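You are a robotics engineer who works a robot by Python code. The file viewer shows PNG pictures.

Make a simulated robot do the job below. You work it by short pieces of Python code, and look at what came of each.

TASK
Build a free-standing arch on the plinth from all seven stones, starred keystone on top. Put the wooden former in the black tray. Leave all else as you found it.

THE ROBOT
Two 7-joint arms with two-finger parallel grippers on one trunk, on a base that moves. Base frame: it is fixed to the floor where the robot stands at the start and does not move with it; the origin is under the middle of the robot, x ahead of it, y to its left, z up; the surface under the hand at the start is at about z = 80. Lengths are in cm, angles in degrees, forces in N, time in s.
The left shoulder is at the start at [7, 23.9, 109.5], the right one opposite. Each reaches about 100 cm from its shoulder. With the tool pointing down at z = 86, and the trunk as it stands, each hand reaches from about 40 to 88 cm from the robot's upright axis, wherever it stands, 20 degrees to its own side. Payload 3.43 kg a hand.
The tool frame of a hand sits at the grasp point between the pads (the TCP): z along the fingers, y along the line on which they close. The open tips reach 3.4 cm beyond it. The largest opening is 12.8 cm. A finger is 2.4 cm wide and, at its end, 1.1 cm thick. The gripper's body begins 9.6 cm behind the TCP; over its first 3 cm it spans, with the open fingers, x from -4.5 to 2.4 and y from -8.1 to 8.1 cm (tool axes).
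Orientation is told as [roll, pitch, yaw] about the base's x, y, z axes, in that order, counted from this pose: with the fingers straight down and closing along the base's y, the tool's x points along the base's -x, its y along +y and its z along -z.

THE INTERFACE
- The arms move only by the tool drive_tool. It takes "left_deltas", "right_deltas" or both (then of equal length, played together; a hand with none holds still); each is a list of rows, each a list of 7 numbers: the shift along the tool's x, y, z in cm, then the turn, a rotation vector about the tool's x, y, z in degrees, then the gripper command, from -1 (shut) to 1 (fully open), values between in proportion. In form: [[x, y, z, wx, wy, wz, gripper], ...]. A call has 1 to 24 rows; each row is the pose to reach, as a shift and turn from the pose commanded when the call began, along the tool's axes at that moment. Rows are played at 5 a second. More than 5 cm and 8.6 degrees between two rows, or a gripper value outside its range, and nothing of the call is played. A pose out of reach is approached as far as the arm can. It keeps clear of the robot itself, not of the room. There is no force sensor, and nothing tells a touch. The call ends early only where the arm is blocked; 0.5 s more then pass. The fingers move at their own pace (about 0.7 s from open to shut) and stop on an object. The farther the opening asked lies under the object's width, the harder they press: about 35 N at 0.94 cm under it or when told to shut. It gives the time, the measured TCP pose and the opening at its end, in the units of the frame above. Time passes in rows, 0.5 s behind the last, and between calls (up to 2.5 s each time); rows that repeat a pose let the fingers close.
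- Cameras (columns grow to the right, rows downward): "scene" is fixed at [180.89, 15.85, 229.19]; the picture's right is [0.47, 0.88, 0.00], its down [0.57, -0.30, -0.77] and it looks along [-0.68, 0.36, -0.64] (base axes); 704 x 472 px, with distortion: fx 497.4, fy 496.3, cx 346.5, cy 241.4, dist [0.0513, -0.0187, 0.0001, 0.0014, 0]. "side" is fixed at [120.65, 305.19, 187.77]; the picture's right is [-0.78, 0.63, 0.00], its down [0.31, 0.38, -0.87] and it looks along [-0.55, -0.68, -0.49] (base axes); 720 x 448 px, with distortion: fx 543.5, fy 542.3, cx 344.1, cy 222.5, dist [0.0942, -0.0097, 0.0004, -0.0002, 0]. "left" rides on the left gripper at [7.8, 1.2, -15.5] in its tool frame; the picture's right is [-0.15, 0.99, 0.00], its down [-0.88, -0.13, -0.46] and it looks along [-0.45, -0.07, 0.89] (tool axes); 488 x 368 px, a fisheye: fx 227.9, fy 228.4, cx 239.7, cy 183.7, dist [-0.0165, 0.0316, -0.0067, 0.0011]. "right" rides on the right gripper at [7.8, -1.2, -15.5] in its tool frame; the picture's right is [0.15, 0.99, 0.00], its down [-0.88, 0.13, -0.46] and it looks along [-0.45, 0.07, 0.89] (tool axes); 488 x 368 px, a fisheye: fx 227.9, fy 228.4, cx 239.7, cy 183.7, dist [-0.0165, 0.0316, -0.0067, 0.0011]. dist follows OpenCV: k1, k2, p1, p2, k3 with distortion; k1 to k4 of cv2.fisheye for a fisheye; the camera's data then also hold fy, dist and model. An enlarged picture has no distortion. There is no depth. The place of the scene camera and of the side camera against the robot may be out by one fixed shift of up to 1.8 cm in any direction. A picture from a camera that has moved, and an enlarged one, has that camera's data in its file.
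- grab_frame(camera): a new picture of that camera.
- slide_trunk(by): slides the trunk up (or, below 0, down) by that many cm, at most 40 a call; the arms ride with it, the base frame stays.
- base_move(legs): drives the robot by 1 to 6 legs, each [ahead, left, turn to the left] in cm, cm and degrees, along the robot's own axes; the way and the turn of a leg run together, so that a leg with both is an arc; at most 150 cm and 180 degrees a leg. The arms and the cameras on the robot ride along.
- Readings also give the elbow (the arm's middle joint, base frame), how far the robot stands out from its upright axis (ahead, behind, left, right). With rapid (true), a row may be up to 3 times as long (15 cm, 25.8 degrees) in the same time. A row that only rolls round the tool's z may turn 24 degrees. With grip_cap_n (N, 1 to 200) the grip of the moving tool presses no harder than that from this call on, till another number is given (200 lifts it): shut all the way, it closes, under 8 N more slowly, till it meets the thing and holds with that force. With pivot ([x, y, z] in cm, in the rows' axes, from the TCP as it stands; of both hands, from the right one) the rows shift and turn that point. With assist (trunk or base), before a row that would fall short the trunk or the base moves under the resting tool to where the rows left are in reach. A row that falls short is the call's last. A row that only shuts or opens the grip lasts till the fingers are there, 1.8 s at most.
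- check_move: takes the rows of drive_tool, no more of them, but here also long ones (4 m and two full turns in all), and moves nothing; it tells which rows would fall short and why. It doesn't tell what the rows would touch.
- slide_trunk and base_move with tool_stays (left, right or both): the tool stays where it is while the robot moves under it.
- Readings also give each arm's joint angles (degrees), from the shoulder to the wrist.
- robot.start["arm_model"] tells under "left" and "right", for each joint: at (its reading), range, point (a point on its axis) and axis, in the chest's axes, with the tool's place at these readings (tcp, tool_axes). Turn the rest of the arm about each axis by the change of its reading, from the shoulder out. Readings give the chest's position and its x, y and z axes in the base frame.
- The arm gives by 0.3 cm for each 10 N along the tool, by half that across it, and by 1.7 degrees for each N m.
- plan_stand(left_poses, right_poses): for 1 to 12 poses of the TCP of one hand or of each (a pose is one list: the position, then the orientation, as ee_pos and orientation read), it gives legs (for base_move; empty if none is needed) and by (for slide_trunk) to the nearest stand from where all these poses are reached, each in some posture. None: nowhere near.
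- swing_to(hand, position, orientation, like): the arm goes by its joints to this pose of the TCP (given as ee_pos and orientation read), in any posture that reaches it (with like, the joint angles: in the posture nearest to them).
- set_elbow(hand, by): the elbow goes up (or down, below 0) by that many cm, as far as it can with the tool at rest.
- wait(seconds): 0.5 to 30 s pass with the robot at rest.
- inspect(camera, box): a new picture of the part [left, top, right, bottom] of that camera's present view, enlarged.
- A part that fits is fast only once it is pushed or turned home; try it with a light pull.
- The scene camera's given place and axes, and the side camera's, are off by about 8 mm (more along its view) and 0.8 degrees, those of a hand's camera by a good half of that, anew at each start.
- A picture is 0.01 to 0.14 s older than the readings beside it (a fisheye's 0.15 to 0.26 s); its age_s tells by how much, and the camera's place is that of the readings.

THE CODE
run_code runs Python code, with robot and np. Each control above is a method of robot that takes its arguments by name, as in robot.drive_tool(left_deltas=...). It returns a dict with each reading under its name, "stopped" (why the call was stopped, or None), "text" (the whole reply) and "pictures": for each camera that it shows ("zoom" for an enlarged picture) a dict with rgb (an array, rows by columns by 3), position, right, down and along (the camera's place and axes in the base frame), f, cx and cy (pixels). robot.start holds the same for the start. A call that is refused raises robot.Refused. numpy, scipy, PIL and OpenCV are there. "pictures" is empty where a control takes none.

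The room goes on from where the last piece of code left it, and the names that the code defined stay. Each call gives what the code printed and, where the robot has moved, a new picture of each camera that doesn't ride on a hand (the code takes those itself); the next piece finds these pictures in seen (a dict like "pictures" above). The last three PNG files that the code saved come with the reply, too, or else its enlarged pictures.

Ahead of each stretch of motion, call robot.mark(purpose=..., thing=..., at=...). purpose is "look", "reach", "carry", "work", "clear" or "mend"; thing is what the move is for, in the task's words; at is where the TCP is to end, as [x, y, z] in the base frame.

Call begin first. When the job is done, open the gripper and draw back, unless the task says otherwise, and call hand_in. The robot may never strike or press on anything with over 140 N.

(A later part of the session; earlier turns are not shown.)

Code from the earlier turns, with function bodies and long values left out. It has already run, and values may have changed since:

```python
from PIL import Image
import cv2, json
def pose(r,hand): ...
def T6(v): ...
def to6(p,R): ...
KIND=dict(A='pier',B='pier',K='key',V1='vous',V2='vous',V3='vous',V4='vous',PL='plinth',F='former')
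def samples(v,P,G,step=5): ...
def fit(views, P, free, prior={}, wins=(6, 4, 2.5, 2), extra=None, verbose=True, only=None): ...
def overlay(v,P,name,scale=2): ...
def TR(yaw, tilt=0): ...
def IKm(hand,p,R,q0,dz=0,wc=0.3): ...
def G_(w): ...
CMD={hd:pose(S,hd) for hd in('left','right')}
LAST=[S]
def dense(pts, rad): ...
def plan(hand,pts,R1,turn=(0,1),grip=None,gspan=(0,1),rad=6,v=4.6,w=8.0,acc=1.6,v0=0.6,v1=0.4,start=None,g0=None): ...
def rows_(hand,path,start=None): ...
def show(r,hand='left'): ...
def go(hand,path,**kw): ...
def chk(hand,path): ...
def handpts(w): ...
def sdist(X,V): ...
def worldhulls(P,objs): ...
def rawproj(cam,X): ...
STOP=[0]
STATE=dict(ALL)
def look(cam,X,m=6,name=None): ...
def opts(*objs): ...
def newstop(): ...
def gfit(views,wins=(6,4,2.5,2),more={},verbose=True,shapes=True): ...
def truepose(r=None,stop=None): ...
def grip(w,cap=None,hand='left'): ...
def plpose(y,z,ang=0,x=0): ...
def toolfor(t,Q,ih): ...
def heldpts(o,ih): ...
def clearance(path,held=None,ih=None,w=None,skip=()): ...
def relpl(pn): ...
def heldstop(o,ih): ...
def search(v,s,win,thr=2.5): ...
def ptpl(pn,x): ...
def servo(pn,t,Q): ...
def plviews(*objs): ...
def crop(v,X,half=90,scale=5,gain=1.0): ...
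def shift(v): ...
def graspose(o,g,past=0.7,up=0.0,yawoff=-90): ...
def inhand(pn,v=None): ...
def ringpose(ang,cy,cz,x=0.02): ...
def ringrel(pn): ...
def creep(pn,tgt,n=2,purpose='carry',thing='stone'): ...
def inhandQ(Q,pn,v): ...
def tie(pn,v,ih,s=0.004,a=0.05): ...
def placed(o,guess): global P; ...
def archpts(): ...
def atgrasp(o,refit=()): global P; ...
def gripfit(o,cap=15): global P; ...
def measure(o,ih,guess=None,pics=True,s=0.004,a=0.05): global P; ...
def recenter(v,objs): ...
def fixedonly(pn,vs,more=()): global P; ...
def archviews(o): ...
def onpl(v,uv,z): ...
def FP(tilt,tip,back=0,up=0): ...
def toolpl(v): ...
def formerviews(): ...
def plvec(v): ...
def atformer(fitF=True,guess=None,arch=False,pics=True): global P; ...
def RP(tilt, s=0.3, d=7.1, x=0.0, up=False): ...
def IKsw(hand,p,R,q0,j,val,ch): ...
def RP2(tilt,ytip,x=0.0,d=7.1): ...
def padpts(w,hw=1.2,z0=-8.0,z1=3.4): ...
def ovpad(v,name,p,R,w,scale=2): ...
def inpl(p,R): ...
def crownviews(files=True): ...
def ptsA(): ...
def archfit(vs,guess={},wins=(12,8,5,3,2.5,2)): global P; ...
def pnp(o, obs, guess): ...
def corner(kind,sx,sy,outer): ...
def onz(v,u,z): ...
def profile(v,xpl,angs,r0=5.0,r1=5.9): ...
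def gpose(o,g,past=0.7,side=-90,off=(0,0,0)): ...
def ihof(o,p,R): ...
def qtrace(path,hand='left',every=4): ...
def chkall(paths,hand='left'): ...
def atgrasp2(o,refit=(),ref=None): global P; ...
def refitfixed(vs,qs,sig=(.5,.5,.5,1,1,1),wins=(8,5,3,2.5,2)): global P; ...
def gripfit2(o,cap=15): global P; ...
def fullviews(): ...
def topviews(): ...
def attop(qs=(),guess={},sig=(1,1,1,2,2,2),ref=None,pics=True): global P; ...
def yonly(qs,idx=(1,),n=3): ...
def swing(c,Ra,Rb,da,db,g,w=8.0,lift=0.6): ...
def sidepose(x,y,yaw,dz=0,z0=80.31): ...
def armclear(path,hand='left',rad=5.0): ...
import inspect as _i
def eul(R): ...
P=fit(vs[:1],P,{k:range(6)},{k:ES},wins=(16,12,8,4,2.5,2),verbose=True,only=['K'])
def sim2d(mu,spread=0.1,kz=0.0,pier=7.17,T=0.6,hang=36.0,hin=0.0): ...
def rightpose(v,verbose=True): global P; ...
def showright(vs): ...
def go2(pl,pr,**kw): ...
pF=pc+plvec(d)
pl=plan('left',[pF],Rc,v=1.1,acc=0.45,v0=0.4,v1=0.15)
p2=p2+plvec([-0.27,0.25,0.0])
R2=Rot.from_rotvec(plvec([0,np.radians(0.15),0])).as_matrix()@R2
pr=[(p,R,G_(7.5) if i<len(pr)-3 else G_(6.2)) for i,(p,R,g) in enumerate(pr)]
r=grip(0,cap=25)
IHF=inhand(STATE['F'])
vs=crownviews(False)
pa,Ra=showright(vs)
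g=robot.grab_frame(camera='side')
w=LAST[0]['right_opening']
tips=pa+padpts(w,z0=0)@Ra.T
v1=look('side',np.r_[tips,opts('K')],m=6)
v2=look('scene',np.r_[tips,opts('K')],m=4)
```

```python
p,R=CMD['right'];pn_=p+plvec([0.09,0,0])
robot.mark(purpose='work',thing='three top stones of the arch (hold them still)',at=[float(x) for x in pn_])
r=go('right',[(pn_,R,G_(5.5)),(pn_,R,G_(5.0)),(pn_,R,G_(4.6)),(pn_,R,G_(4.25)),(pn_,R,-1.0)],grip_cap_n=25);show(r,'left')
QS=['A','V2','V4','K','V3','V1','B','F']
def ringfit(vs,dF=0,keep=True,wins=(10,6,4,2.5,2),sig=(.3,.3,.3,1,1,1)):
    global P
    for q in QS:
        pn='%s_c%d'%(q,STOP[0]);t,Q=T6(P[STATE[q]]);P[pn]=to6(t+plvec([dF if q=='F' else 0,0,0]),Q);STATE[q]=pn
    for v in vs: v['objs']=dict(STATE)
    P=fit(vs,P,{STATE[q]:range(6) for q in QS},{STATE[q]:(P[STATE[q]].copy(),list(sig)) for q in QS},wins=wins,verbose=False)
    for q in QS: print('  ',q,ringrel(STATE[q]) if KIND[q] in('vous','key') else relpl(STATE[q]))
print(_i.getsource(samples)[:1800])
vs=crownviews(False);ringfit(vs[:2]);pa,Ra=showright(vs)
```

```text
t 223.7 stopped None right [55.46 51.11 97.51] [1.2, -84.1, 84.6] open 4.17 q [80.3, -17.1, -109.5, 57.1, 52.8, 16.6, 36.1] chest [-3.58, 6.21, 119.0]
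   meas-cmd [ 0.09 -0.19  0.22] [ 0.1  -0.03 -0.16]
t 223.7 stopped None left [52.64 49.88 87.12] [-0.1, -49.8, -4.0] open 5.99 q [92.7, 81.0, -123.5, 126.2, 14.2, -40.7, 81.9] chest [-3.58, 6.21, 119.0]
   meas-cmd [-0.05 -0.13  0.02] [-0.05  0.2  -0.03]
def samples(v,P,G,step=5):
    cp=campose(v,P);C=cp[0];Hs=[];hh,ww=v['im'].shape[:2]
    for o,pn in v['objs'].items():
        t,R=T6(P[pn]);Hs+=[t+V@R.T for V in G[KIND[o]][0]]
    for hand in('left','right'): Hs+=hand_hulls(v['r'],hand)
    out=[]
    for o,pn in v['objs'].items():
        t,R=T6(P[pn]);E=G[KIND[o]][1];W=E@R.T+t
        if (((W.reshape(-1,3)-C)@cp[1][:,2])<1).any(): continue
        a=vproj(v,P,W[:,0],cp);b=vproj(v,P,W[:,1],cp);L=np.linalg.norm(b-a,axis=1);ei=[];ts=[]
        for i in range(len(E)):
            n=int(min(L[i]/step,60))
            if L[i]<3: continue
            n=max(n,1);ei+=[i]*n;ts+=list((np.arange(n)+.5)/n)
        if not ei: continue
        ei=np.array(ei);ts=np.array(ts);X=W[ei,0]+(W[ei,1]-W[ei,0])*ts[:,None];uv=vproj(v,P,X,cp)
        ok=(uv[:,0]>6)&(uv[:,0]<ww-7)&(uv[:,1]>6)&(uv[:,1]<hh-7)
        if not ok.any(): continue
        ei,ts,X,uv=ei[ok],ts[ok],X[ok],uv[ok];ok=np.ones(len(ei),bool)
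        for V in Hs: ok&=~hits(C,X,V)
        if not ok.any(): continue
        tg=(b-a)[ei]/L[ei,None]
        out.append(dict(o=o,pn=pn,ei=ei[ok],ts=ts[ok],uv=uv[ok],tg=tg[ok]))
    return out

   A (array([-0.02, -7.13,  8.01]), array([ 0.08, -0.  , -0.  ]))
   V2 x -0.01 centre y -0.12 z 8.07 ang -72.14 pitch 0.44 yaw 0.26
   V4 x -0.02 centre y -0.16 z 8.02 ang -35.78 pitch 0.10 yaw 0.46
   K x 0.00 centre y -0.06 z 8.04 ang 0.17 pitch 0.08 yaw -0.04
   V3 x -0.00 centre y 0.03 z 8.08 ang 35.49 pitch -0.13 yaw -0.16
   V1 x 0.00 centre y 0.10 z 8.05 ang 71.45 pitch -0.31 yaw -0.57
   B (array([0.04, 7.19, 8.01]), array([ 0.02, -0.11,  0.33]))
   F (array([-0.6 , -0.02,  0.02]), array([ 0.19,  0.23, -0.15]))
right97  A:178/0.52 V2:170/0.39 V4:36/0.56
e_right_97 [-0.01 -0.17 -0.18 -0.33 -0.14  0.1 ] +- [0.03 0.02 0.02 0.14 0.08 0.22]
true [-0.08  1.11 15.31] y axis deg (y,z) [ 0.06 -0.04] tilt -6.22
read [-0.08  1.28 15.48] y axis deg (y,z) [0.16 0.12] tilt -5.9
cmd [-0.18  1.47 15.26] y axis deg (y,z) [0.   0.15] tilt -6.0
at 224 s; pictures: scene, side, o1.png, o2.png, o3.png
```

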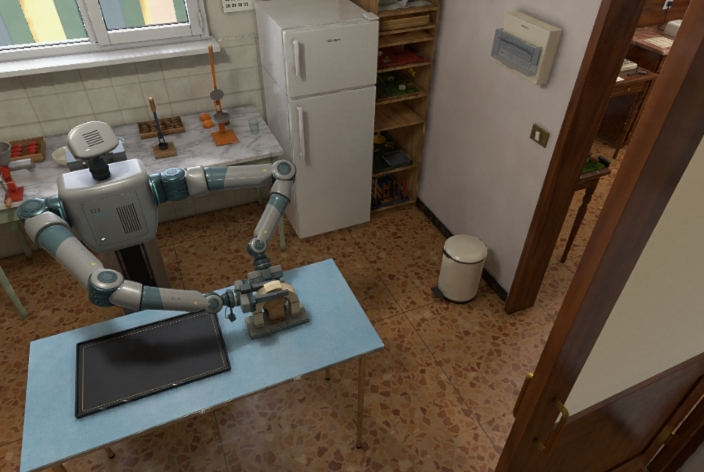

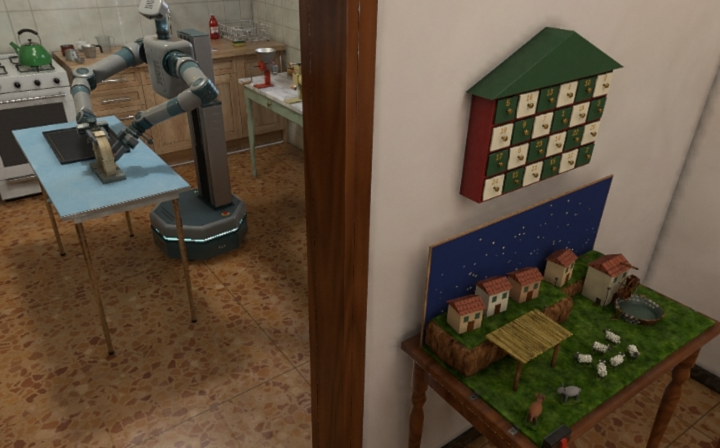

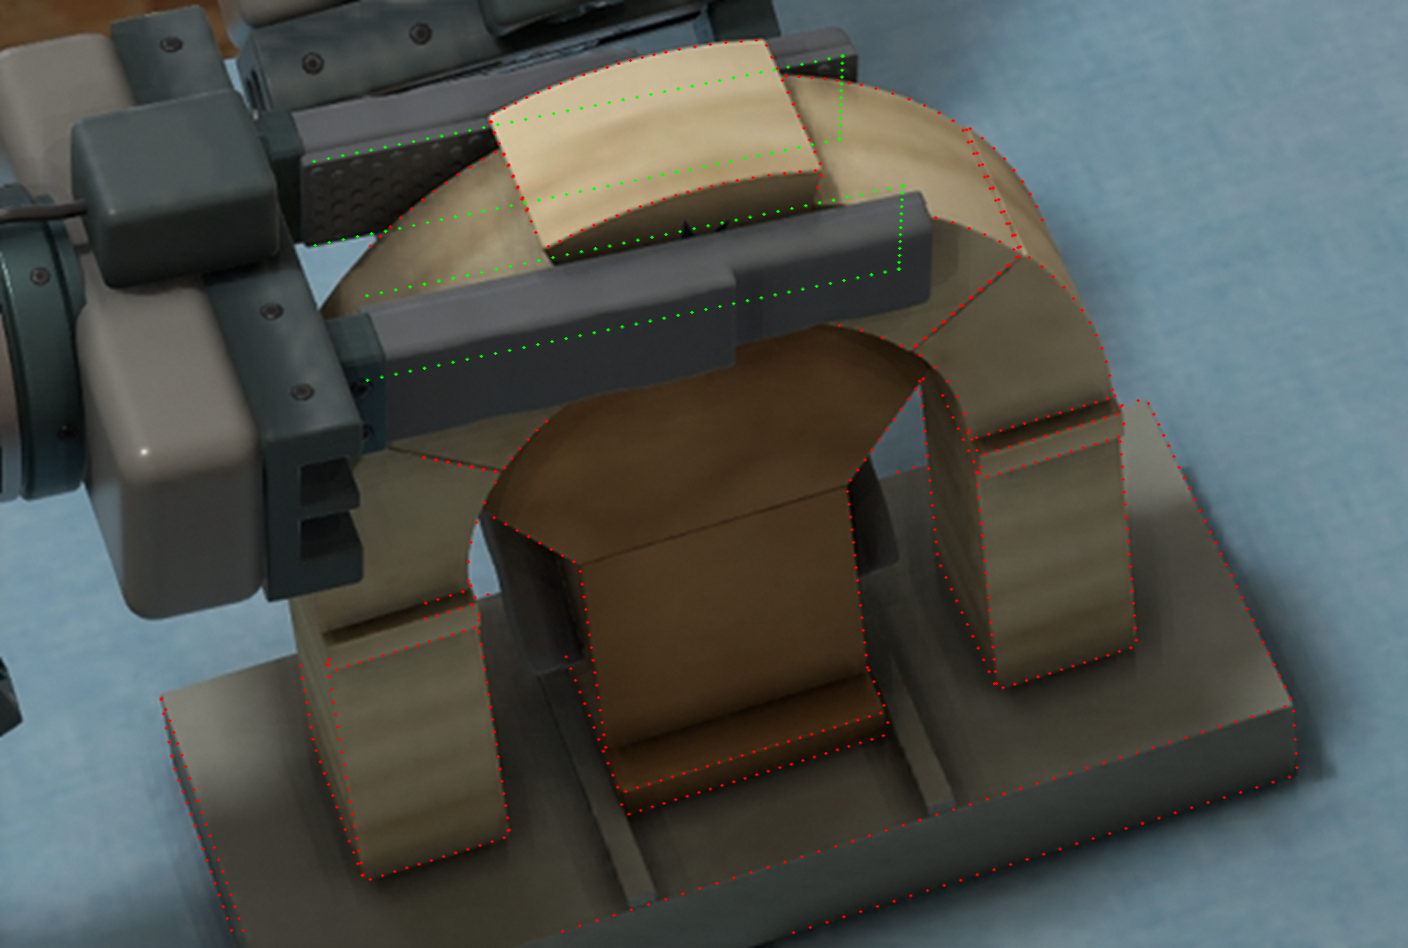

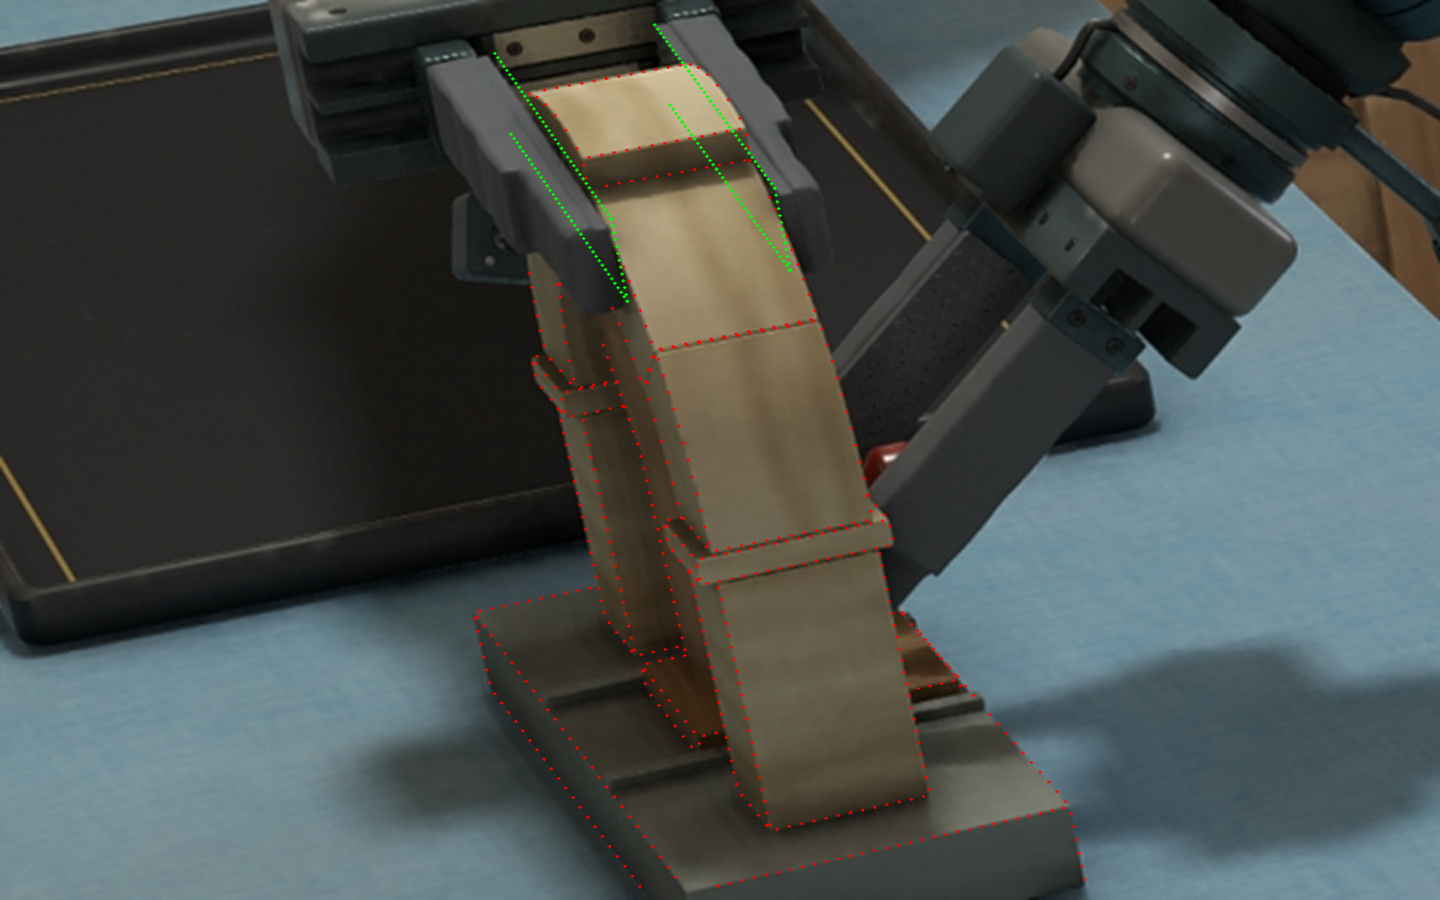

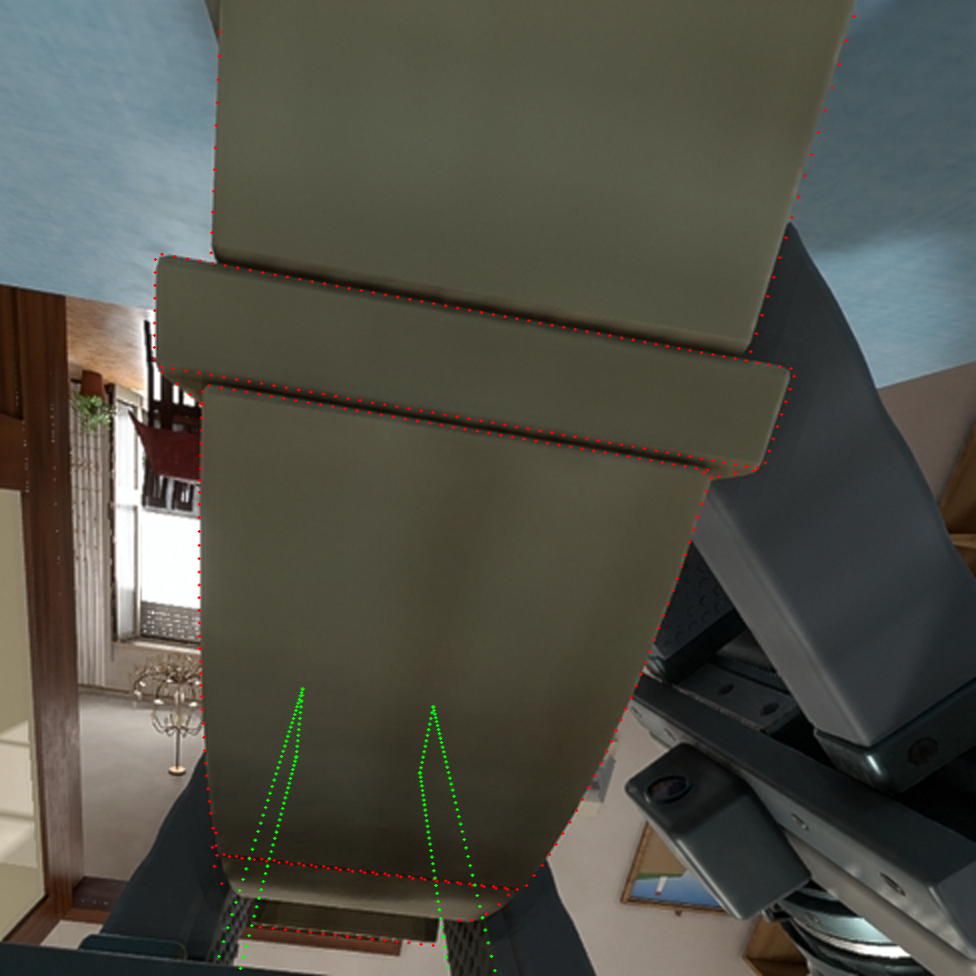

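```python
for q,nm in dict(A='A_r58',B='B_r58',V1='V1_r69',V2='V2_r69').items(): P[STATE[q]]=P[nm].copy()
for q,nm in dict(V3='V3_s',V4='V4_s').items():
    a,e=relpl(nm);t,Q=T6(P[nm]);P[STATE[q]]=to6(t+plvec([-a[0],0,0]),Q)
XB=np.r_[opts('K','V1','V2','V3','V4'),[plpose(y,6.5,0,x)[0] for y in(-9,9) for x in(-2.5,2.5)]]
def snap():
    vs=[look('scene',XB,m=2),look('side',XB,m=6)]
    for v in vs: recenter(v,['A','B','PL'])
    return vs
def blink(a,b,name,scale=2):
    ga,gb=[cv2.GaussianBlur(cv2.cvtColor(v['p']['rgb'],cv2.COLOR_RGB2GRAY).astype(np.float32),(0,0),0.7) for v in(a,b)]
    gb*=np.median(ga/(gb+1e-3));im=np.dstack([ga,gb,gb]);m=(ga+gb)[...,None]/2;im=np.clip(m*1.3+(im-m)*3,0,255).astype(np.uint8)
    Image.fromarray(cv2.resize(im,None,fx=scale,fy=scale,interpolation=cv2.INTER_CUBIC)).save(name)
def shifts(vs,qs=('K','V3','V4','V1','V2'),base=None):
    # translation-only fit of each stone against its stored pose
    base=base or P;Pn=dict(base)
    for v in vs: v['objs']=dict(STATE)
    Pn=fit(vs,Pn,{STATE[q]:range(3) for q in qs},{STATE[q]:(base[STATE[q]].copy(),[.3,.3,.3,1,1,1]) for q in qs},wins=(12,8,5,3,2.5,2),verbose=False)
    return {q:T6(P['PL'])[1].T@(Pn[STATE[q]][:3]-base[STATE[q]][:3]) for q in qs}
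REF=snap();S0=shifts(REF);print(S0)
CLAMP0=(CMD['right'][0].copy(),CMD['right'][1].copy());READ0=pose(LAST[0],'right')
p,R=CMD['right']
r=go('right',[(p+[0,0,0.12],R,-1.0),(p+[0,0,0.24],R,-1.0)]);show(r,'left')
def report(files=True):
    vs=snap();S=shifts(vs)
    for q in S: print('  ',q,'moved',S[q]-S0[q])
    print('   right read moved',T6(P['PL'])[1].T@(pose(LAST[0],'right')[0]-READ0[0]))
    if files: blink(REF[0],vs[0],'o1.png');blink(REF[1],vs[1],'o2.png');Image.fromarray(cv2.resize(vs[0]['p']['rgb'],None,fx=2,fy=2,interpolation=cv2.INTER_CUBIC)).save('o3.png')
    return vs
vs=report()
```

```text
{'K': array([ 0.04, -0.01,  0.02]), 'V3': array([ 0.01, -0.03, -0.01]), 'V4': array([-0.03,  0.01, -0.03]), 'V1': array([-0.01, -0.04, -0.01]), 'V2': array([-0.01,  0.  , -0.07])}
t 224.6 stopped None right [55.36 51.18 97.82] [1.7, -84.1, 84.1] open 4.17 q [80.5, -16.9, -109.2, 57.5, 52.8, 16.3, 36.1] chest [-3.57, 6.21, 119.0]
   meas-cmd [-0.01 -0.12  0.29] [ 0.1   0.02 -0.16]
t 224.6 stopped None left [52.64 49.89 87.13] [-0.2, -49.8, -3.8] open 5.99 q [92.8, 81.0, -123.5, 126.2, 14.5, -40.7, 81.8] chest [-3.57, 6.21, 119.0]
   meas-cmd [-0.05 -0.12  0.03] [-0.11  0.21  0.09]
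   K moved [ 0.03 -0.06  0.25]
   V3 moved [-0.25  0.04 -0.07]
   V4 moved [ 0.02 -0.17  0.16]
   V1 moved [0.01 0.02 0.  ]
   V2 moved [0.   0.   0.04]
   right read moved [-0.1   0.06  0.31]
at 225 s; pictures: scene, side, o1.png, o2.png, o3.png
```

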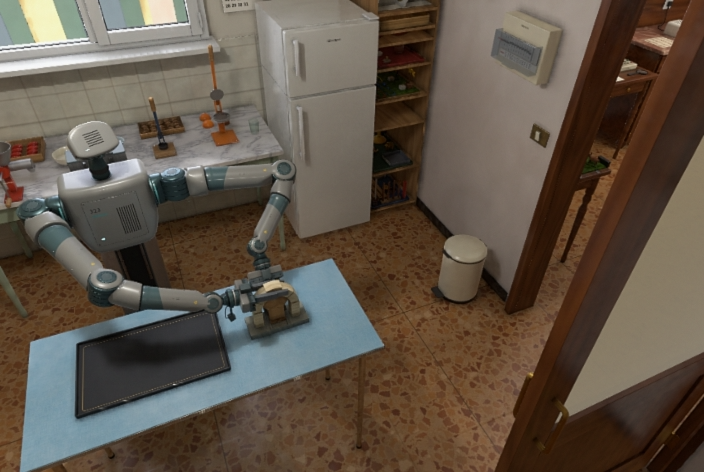

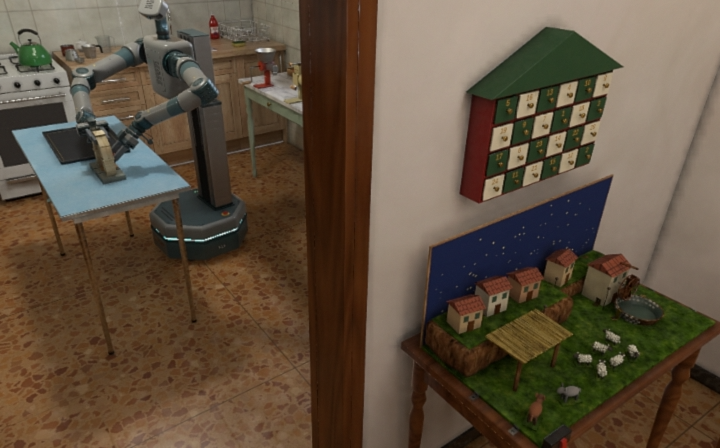

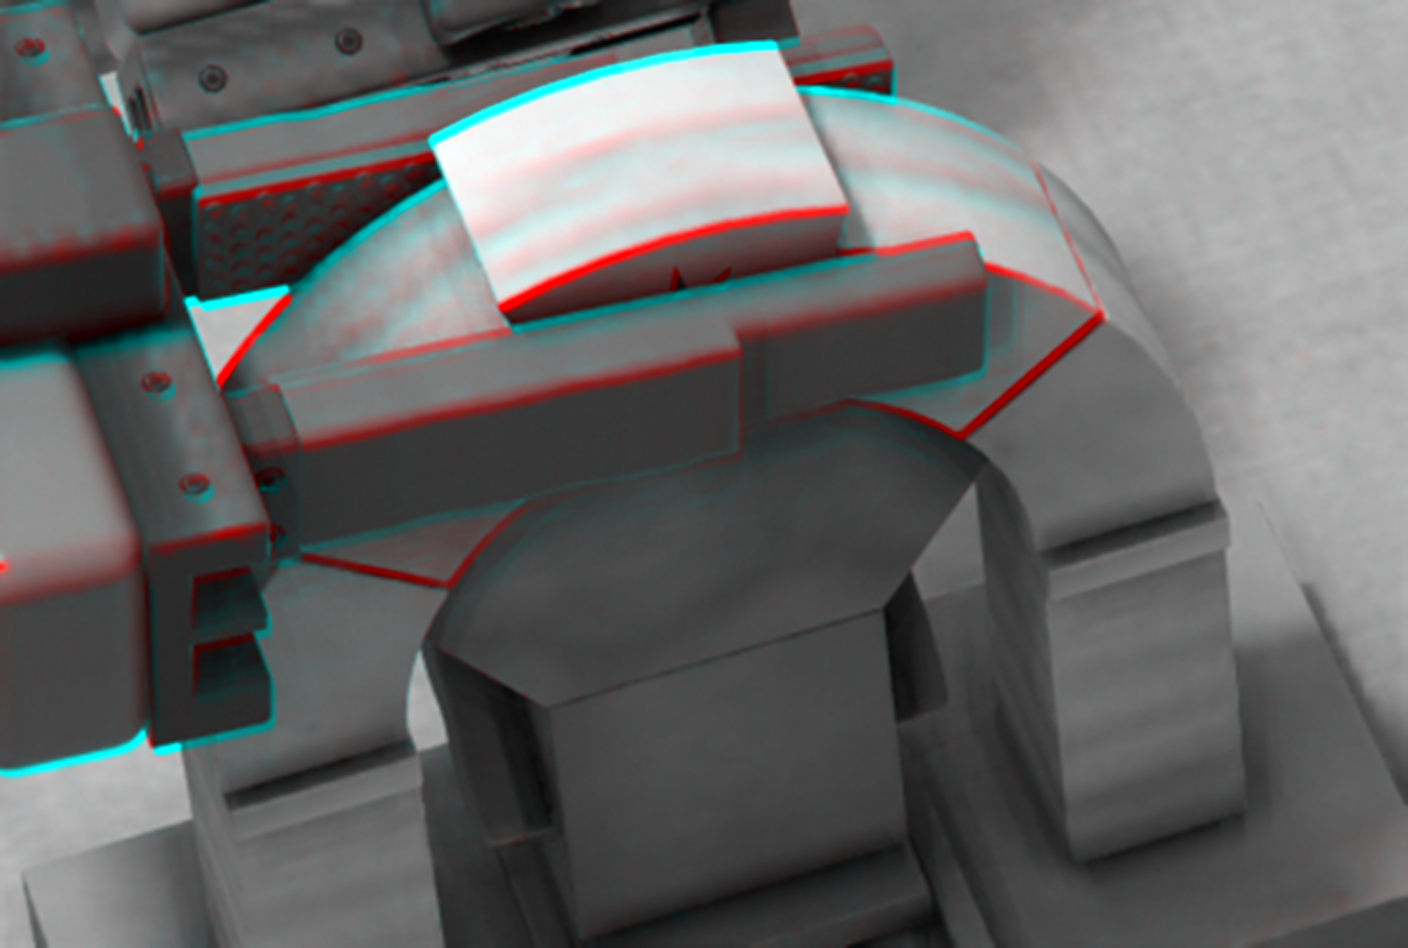

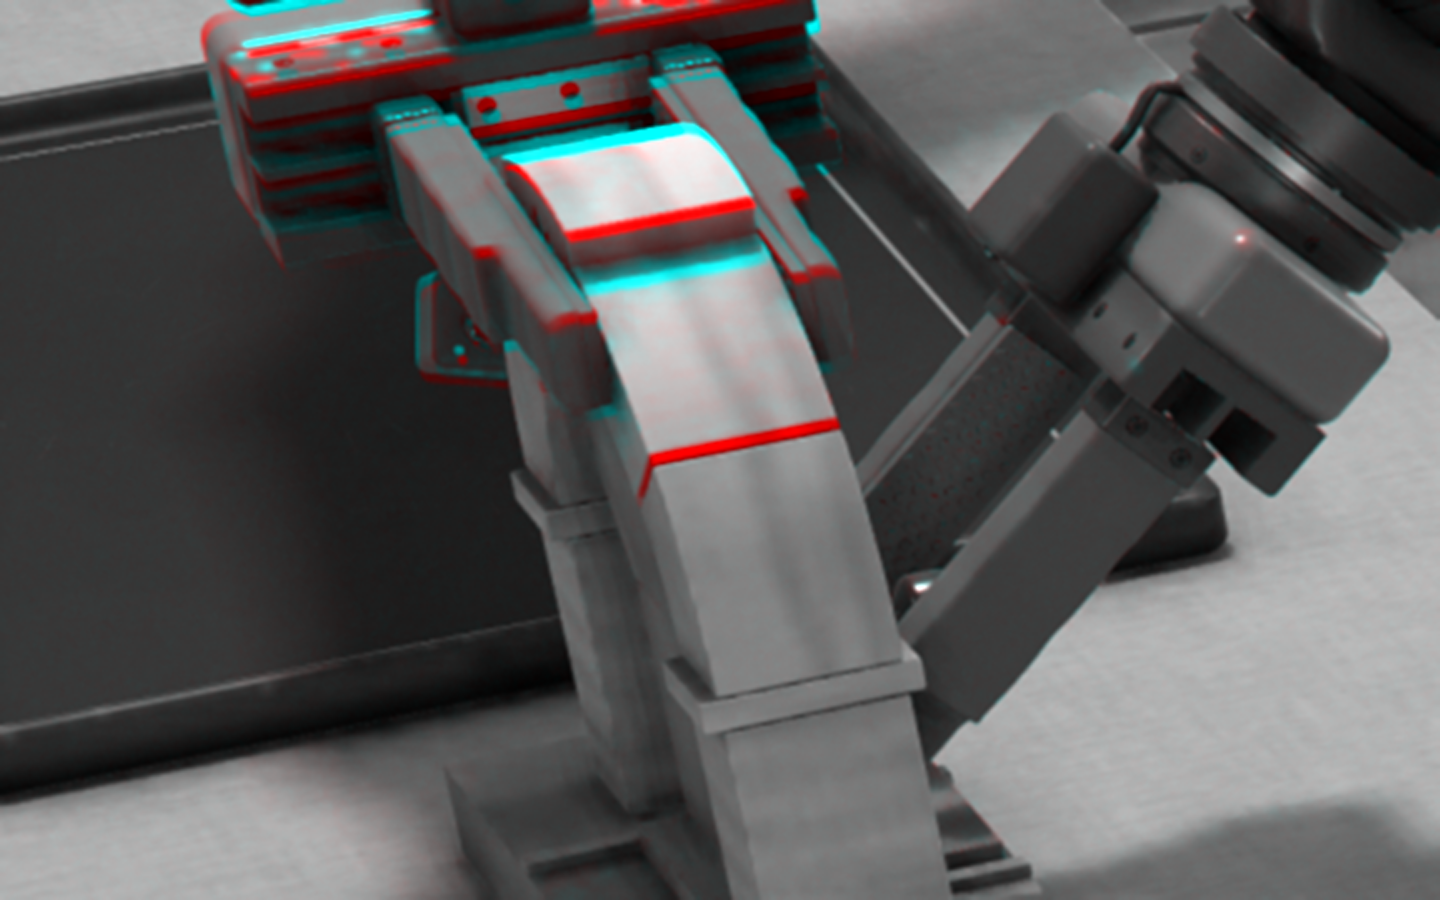

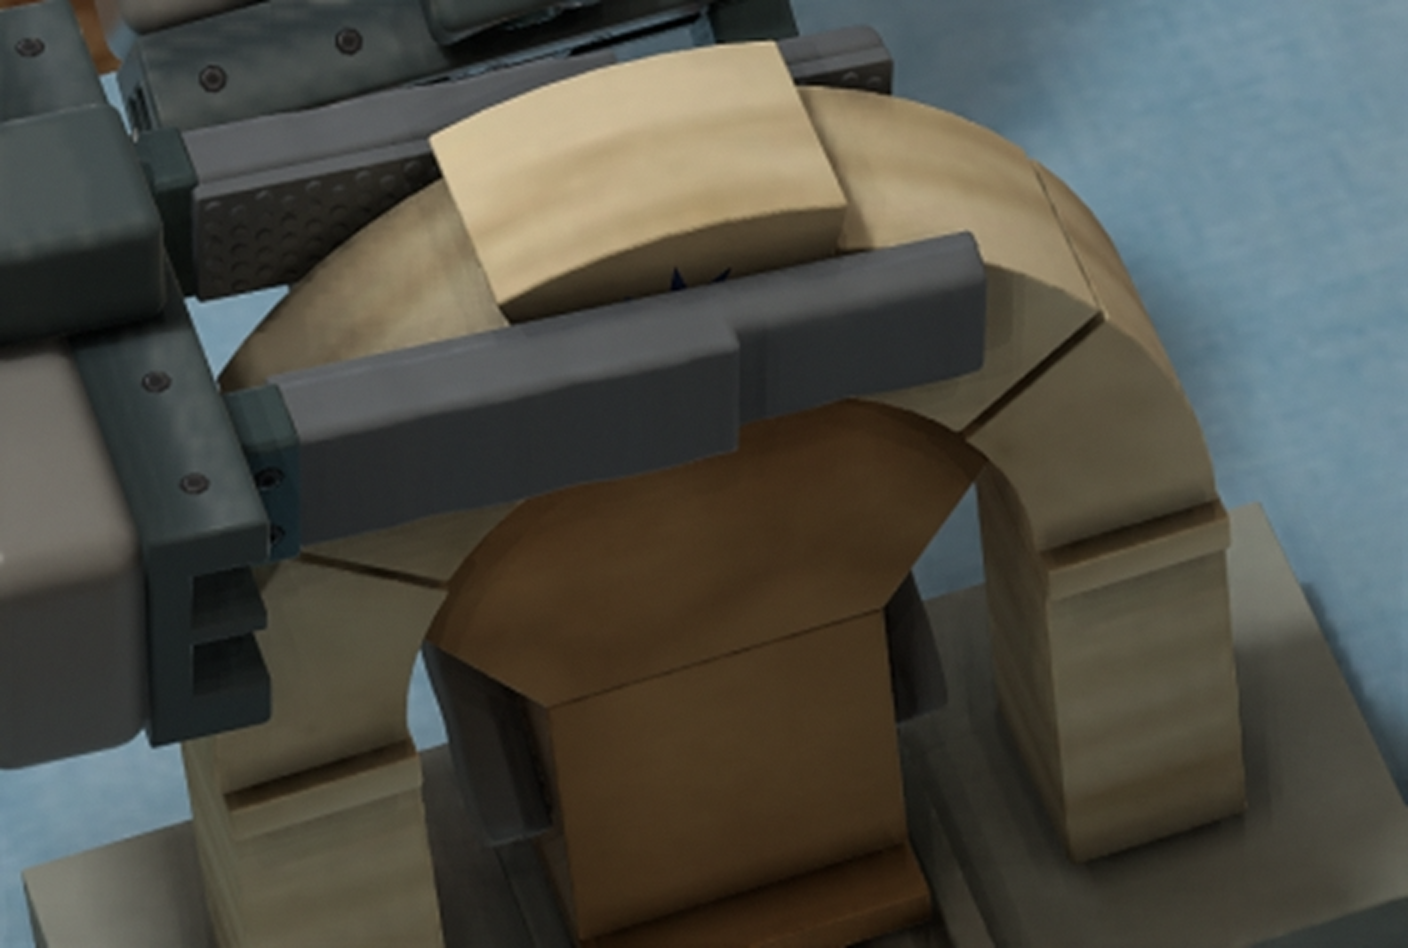

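```python
LIFT=vs
PULL1=(CMD['left'][0].copy(),CMD['left'][1].copy());p0,RL=PULL1
robot.mark(purpose='work',thing='wooden former',at=[float(x) for x in p0+plvec([-6,0,0])])
path=[(p0+plvec([-d,0,dz]),RL,-1) for d,dz in [(0.15,-0.04),(0.45,-0.06),(0.85,-0.06),(1.25,-0.06),(1.55,-0.06),(1.7,-0.06)]]
r=go('left',path);show(r,'right')
t,Q=T6(P[STATE['F']]);P[STATE['F']]=to6(t+plvec([-1.55,0,0]),Q)
vs=snap();blink(LIFT[0],vs[0],'o1.png');blink(LIFT[1],vs[1],'o2.png')
print('right read moved',T6(P['PL'])[1].T@(pose(LAST[0],'right')[0]-READ0[0]))
vl=atformer(pics=False);overlay(vl[0],P,'o3.png')
```

```text
t 226.2 stopped None left [51.13 50.13 87.05] [-0.2, -49.8, -4.0] open 5.99 q [91.9, 83.1, -123.3, 128.2, 13.2, -41.0, 81.5] chest [-3.59, 6.18, 119.0]
   meas-cmd [0.14 0.   0.01] [-0.11  0.21 -0.11]
t 226.2 stopped None right [55.36 51.15 97.82] [1.9, -84.1, 84.0] open 4.17 q [80.5, -16.9, -109.3, 57.4, 52.8, 16.4, 36.1] chest [-3.59, 6.18, 119.0]
   meas-cmd [-0.01 -0.15  0.29] [ 0.11  0.04 -0.07]
right read moved [-0.1   0.03  0.31]
left98  A:54/0.11 B:90/0.17 V1:7/1.36 PL:75/0.82 F:109/0.26
left98  A:39/0.12 B:64/0.20 V1:5/0.95 PL:146/0.48 F:77/0.20
scene98  A:112/0.36 B:127/0.23 K:42/0.56 V1:73/0.30 V2:25/0.23 V3:43/1.23 V4:19/1.71 PL:175/0.41 F:140/0.76
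side98  A:85/0.26 B:152/0.24 K:34/1.13 V1:87/0.18 V2:29/0.21 V3:54/1.12 V4:7/0.18 PL:132/0.38 F:63/0.37
e_left_98 [-0.09  0.05 -0.12  0.04 -0.04  0.06] +- [0.01 0.01 0.01 0.05 0.1  0.09]
F_98 [53.29 50.01 82.08  0.06  0.02 -3.62] +- [0.02 0.02 0.01 0.16 0.16 0.24]
pads centre [-2.74  0.03  3.51] y axis (deg) [ 0.01 -0.06] tilt 49.77970082477819
former (array([-2.16,  0.03,  0.06]), array([0.06, 0.02, 0.42]))
at 226 s; pictures: scene, side, o1.png, o2.png, o3.png
```

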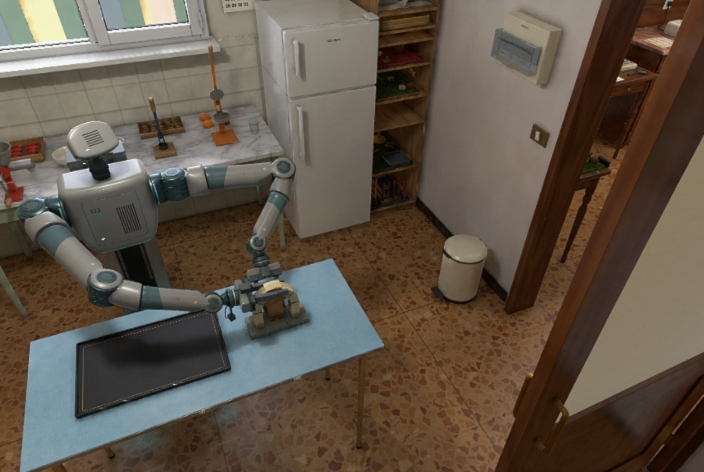

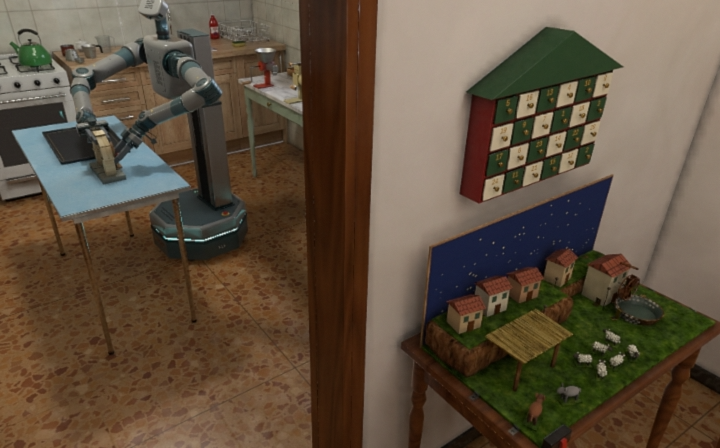

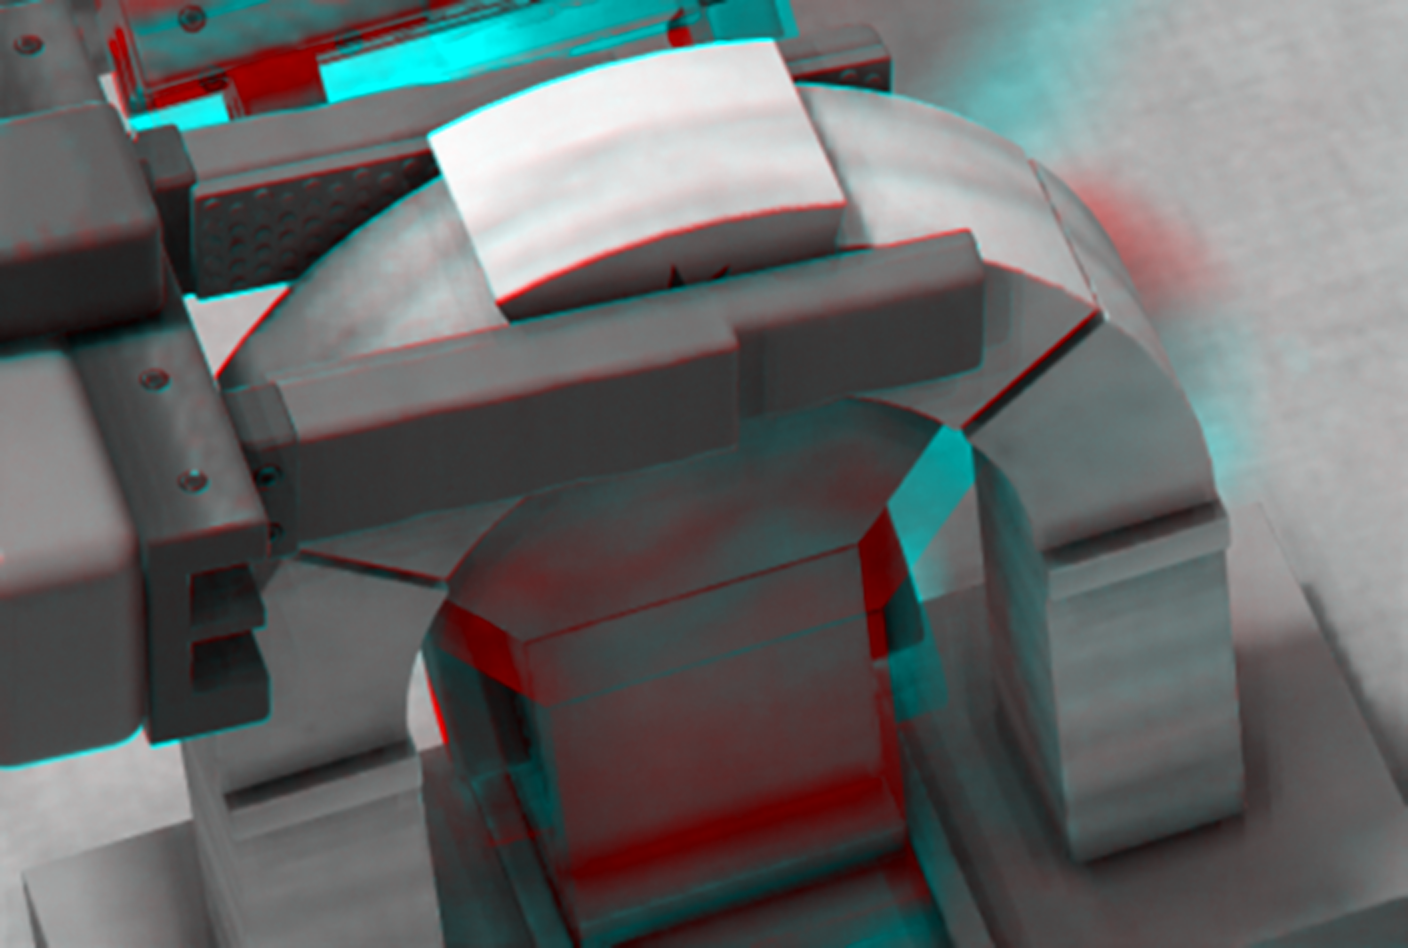

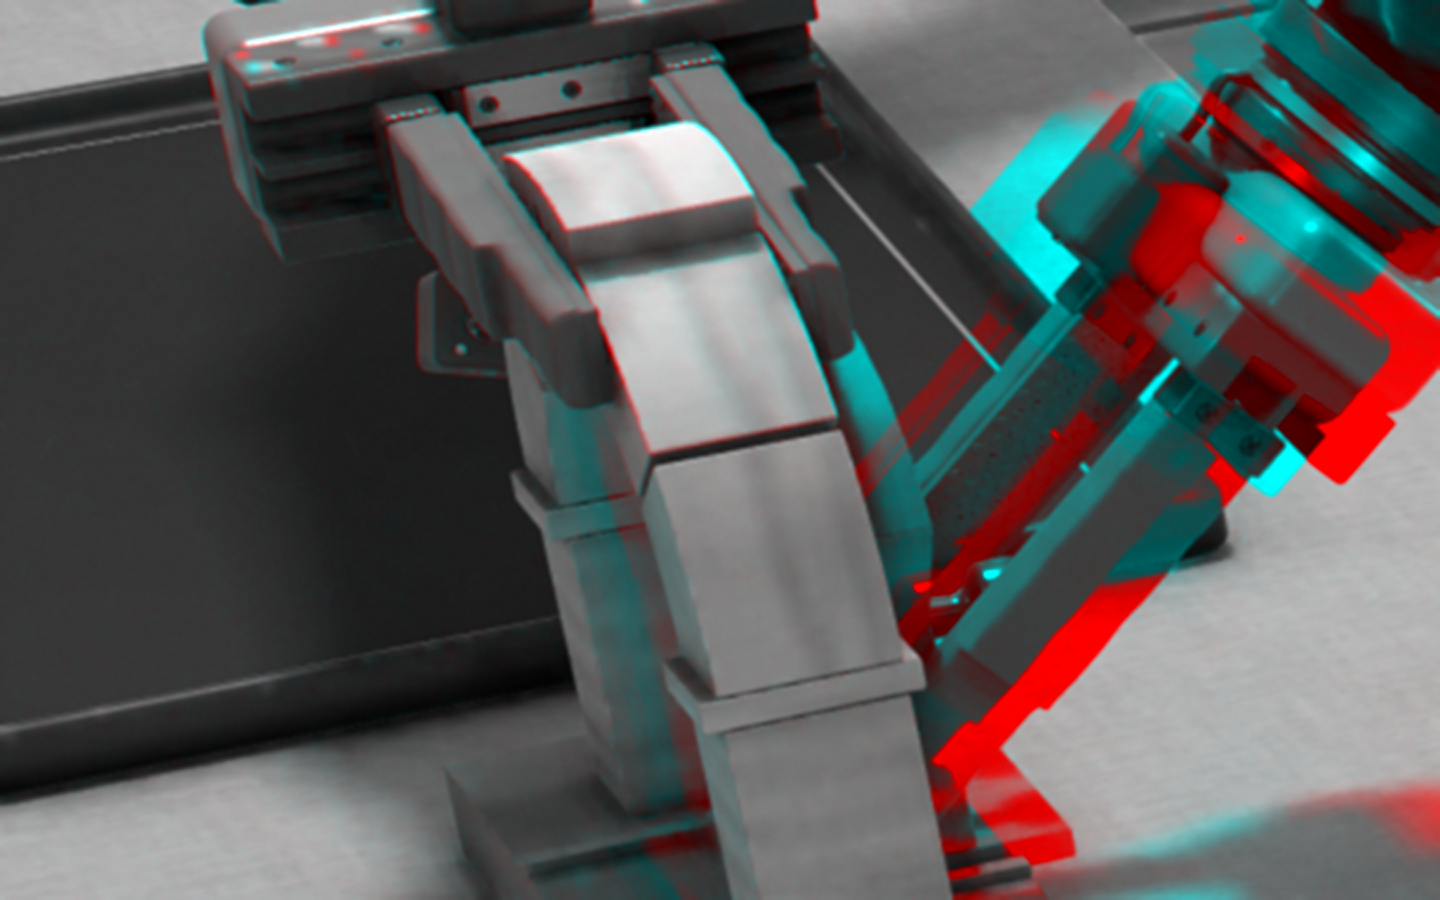

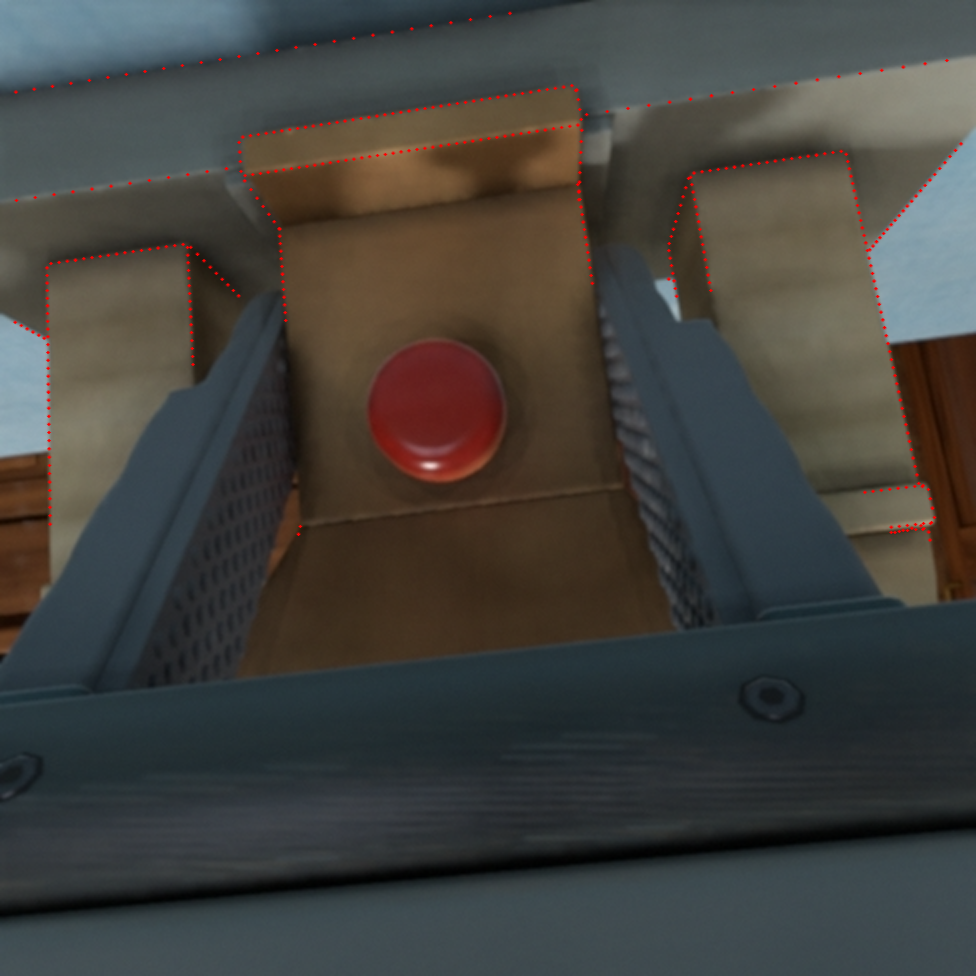

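```python
path=[(p0+plvec([-d,y,dz]),RL,-1) for d,y,dz in [(1.95,-0.03,-0.06),(2.35,-0.05,-0.06),(2.85,-0.05,-0.06),(3.4,-0.05,-0.06),(3.95,-0.05,-0.06),(4.6,-0.05,-0.03),(5.4,-0.05,0.05),(6.2,-0.05,0.15),(6.9,-0.05,0.25),(7.3,-0.05,0.3),(7.5,-0.05,0.3)]]
chk('left',path)
robot.mark(purpose='work',thing='wooden former',at=[float(x) for x in path[-1][0]])
r=go('left',path);show(r,'right')
t,Q=T6(P[STATE['F']]);P[STATE['F']]=to6(t+plvec([-5.8,0,0.3]),Q)
vs=snap();blink(LIFT[0],vs[0],'o1.png');blink(LIFT[1],vs[1],'o2.png')
print('right read moved',T6(P['PL'])[1].T@(pose(LAST[0],'right')[0]-READ0[0]))
Image.fromarray(cv2.resize(vs[0]['p']['rgb'],None,fx=2,fy=2,interpolation=cv2.INTER_CUBIC)).save('o3.png')
```

```text
11 rows: every row is in reach
t 228.7 stopped None left [45.22 50.49 87.46] [-0.2, -49.7, -3.9] open 5.99 q [89.5, 91.1, -122.8, 135.4, 10.4, -41.9, 79.3] chest [-3.62, 6.21, 119.0]
   meas-cmd [0.02 0.01 0.06] [-0.11  0.31 -0.01]
t 228.7 stopped None right [55.35 51.16 97.82] [1.9, -84.1, 84.0] open 4.17 q [80.5, -16.9, -109.3, 57.4, 52.8, 16.4, 36.1] chest [-3.62, 6.21, 119.0]
   meas-cmd [-0.02 -0.14  0.29] [ 0.11  0.04 -0.07]
right read moved [-0.11  0.04  0.31]
at 229 s; pictures: scene, side, o1.png, o2.png, o3.png
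```

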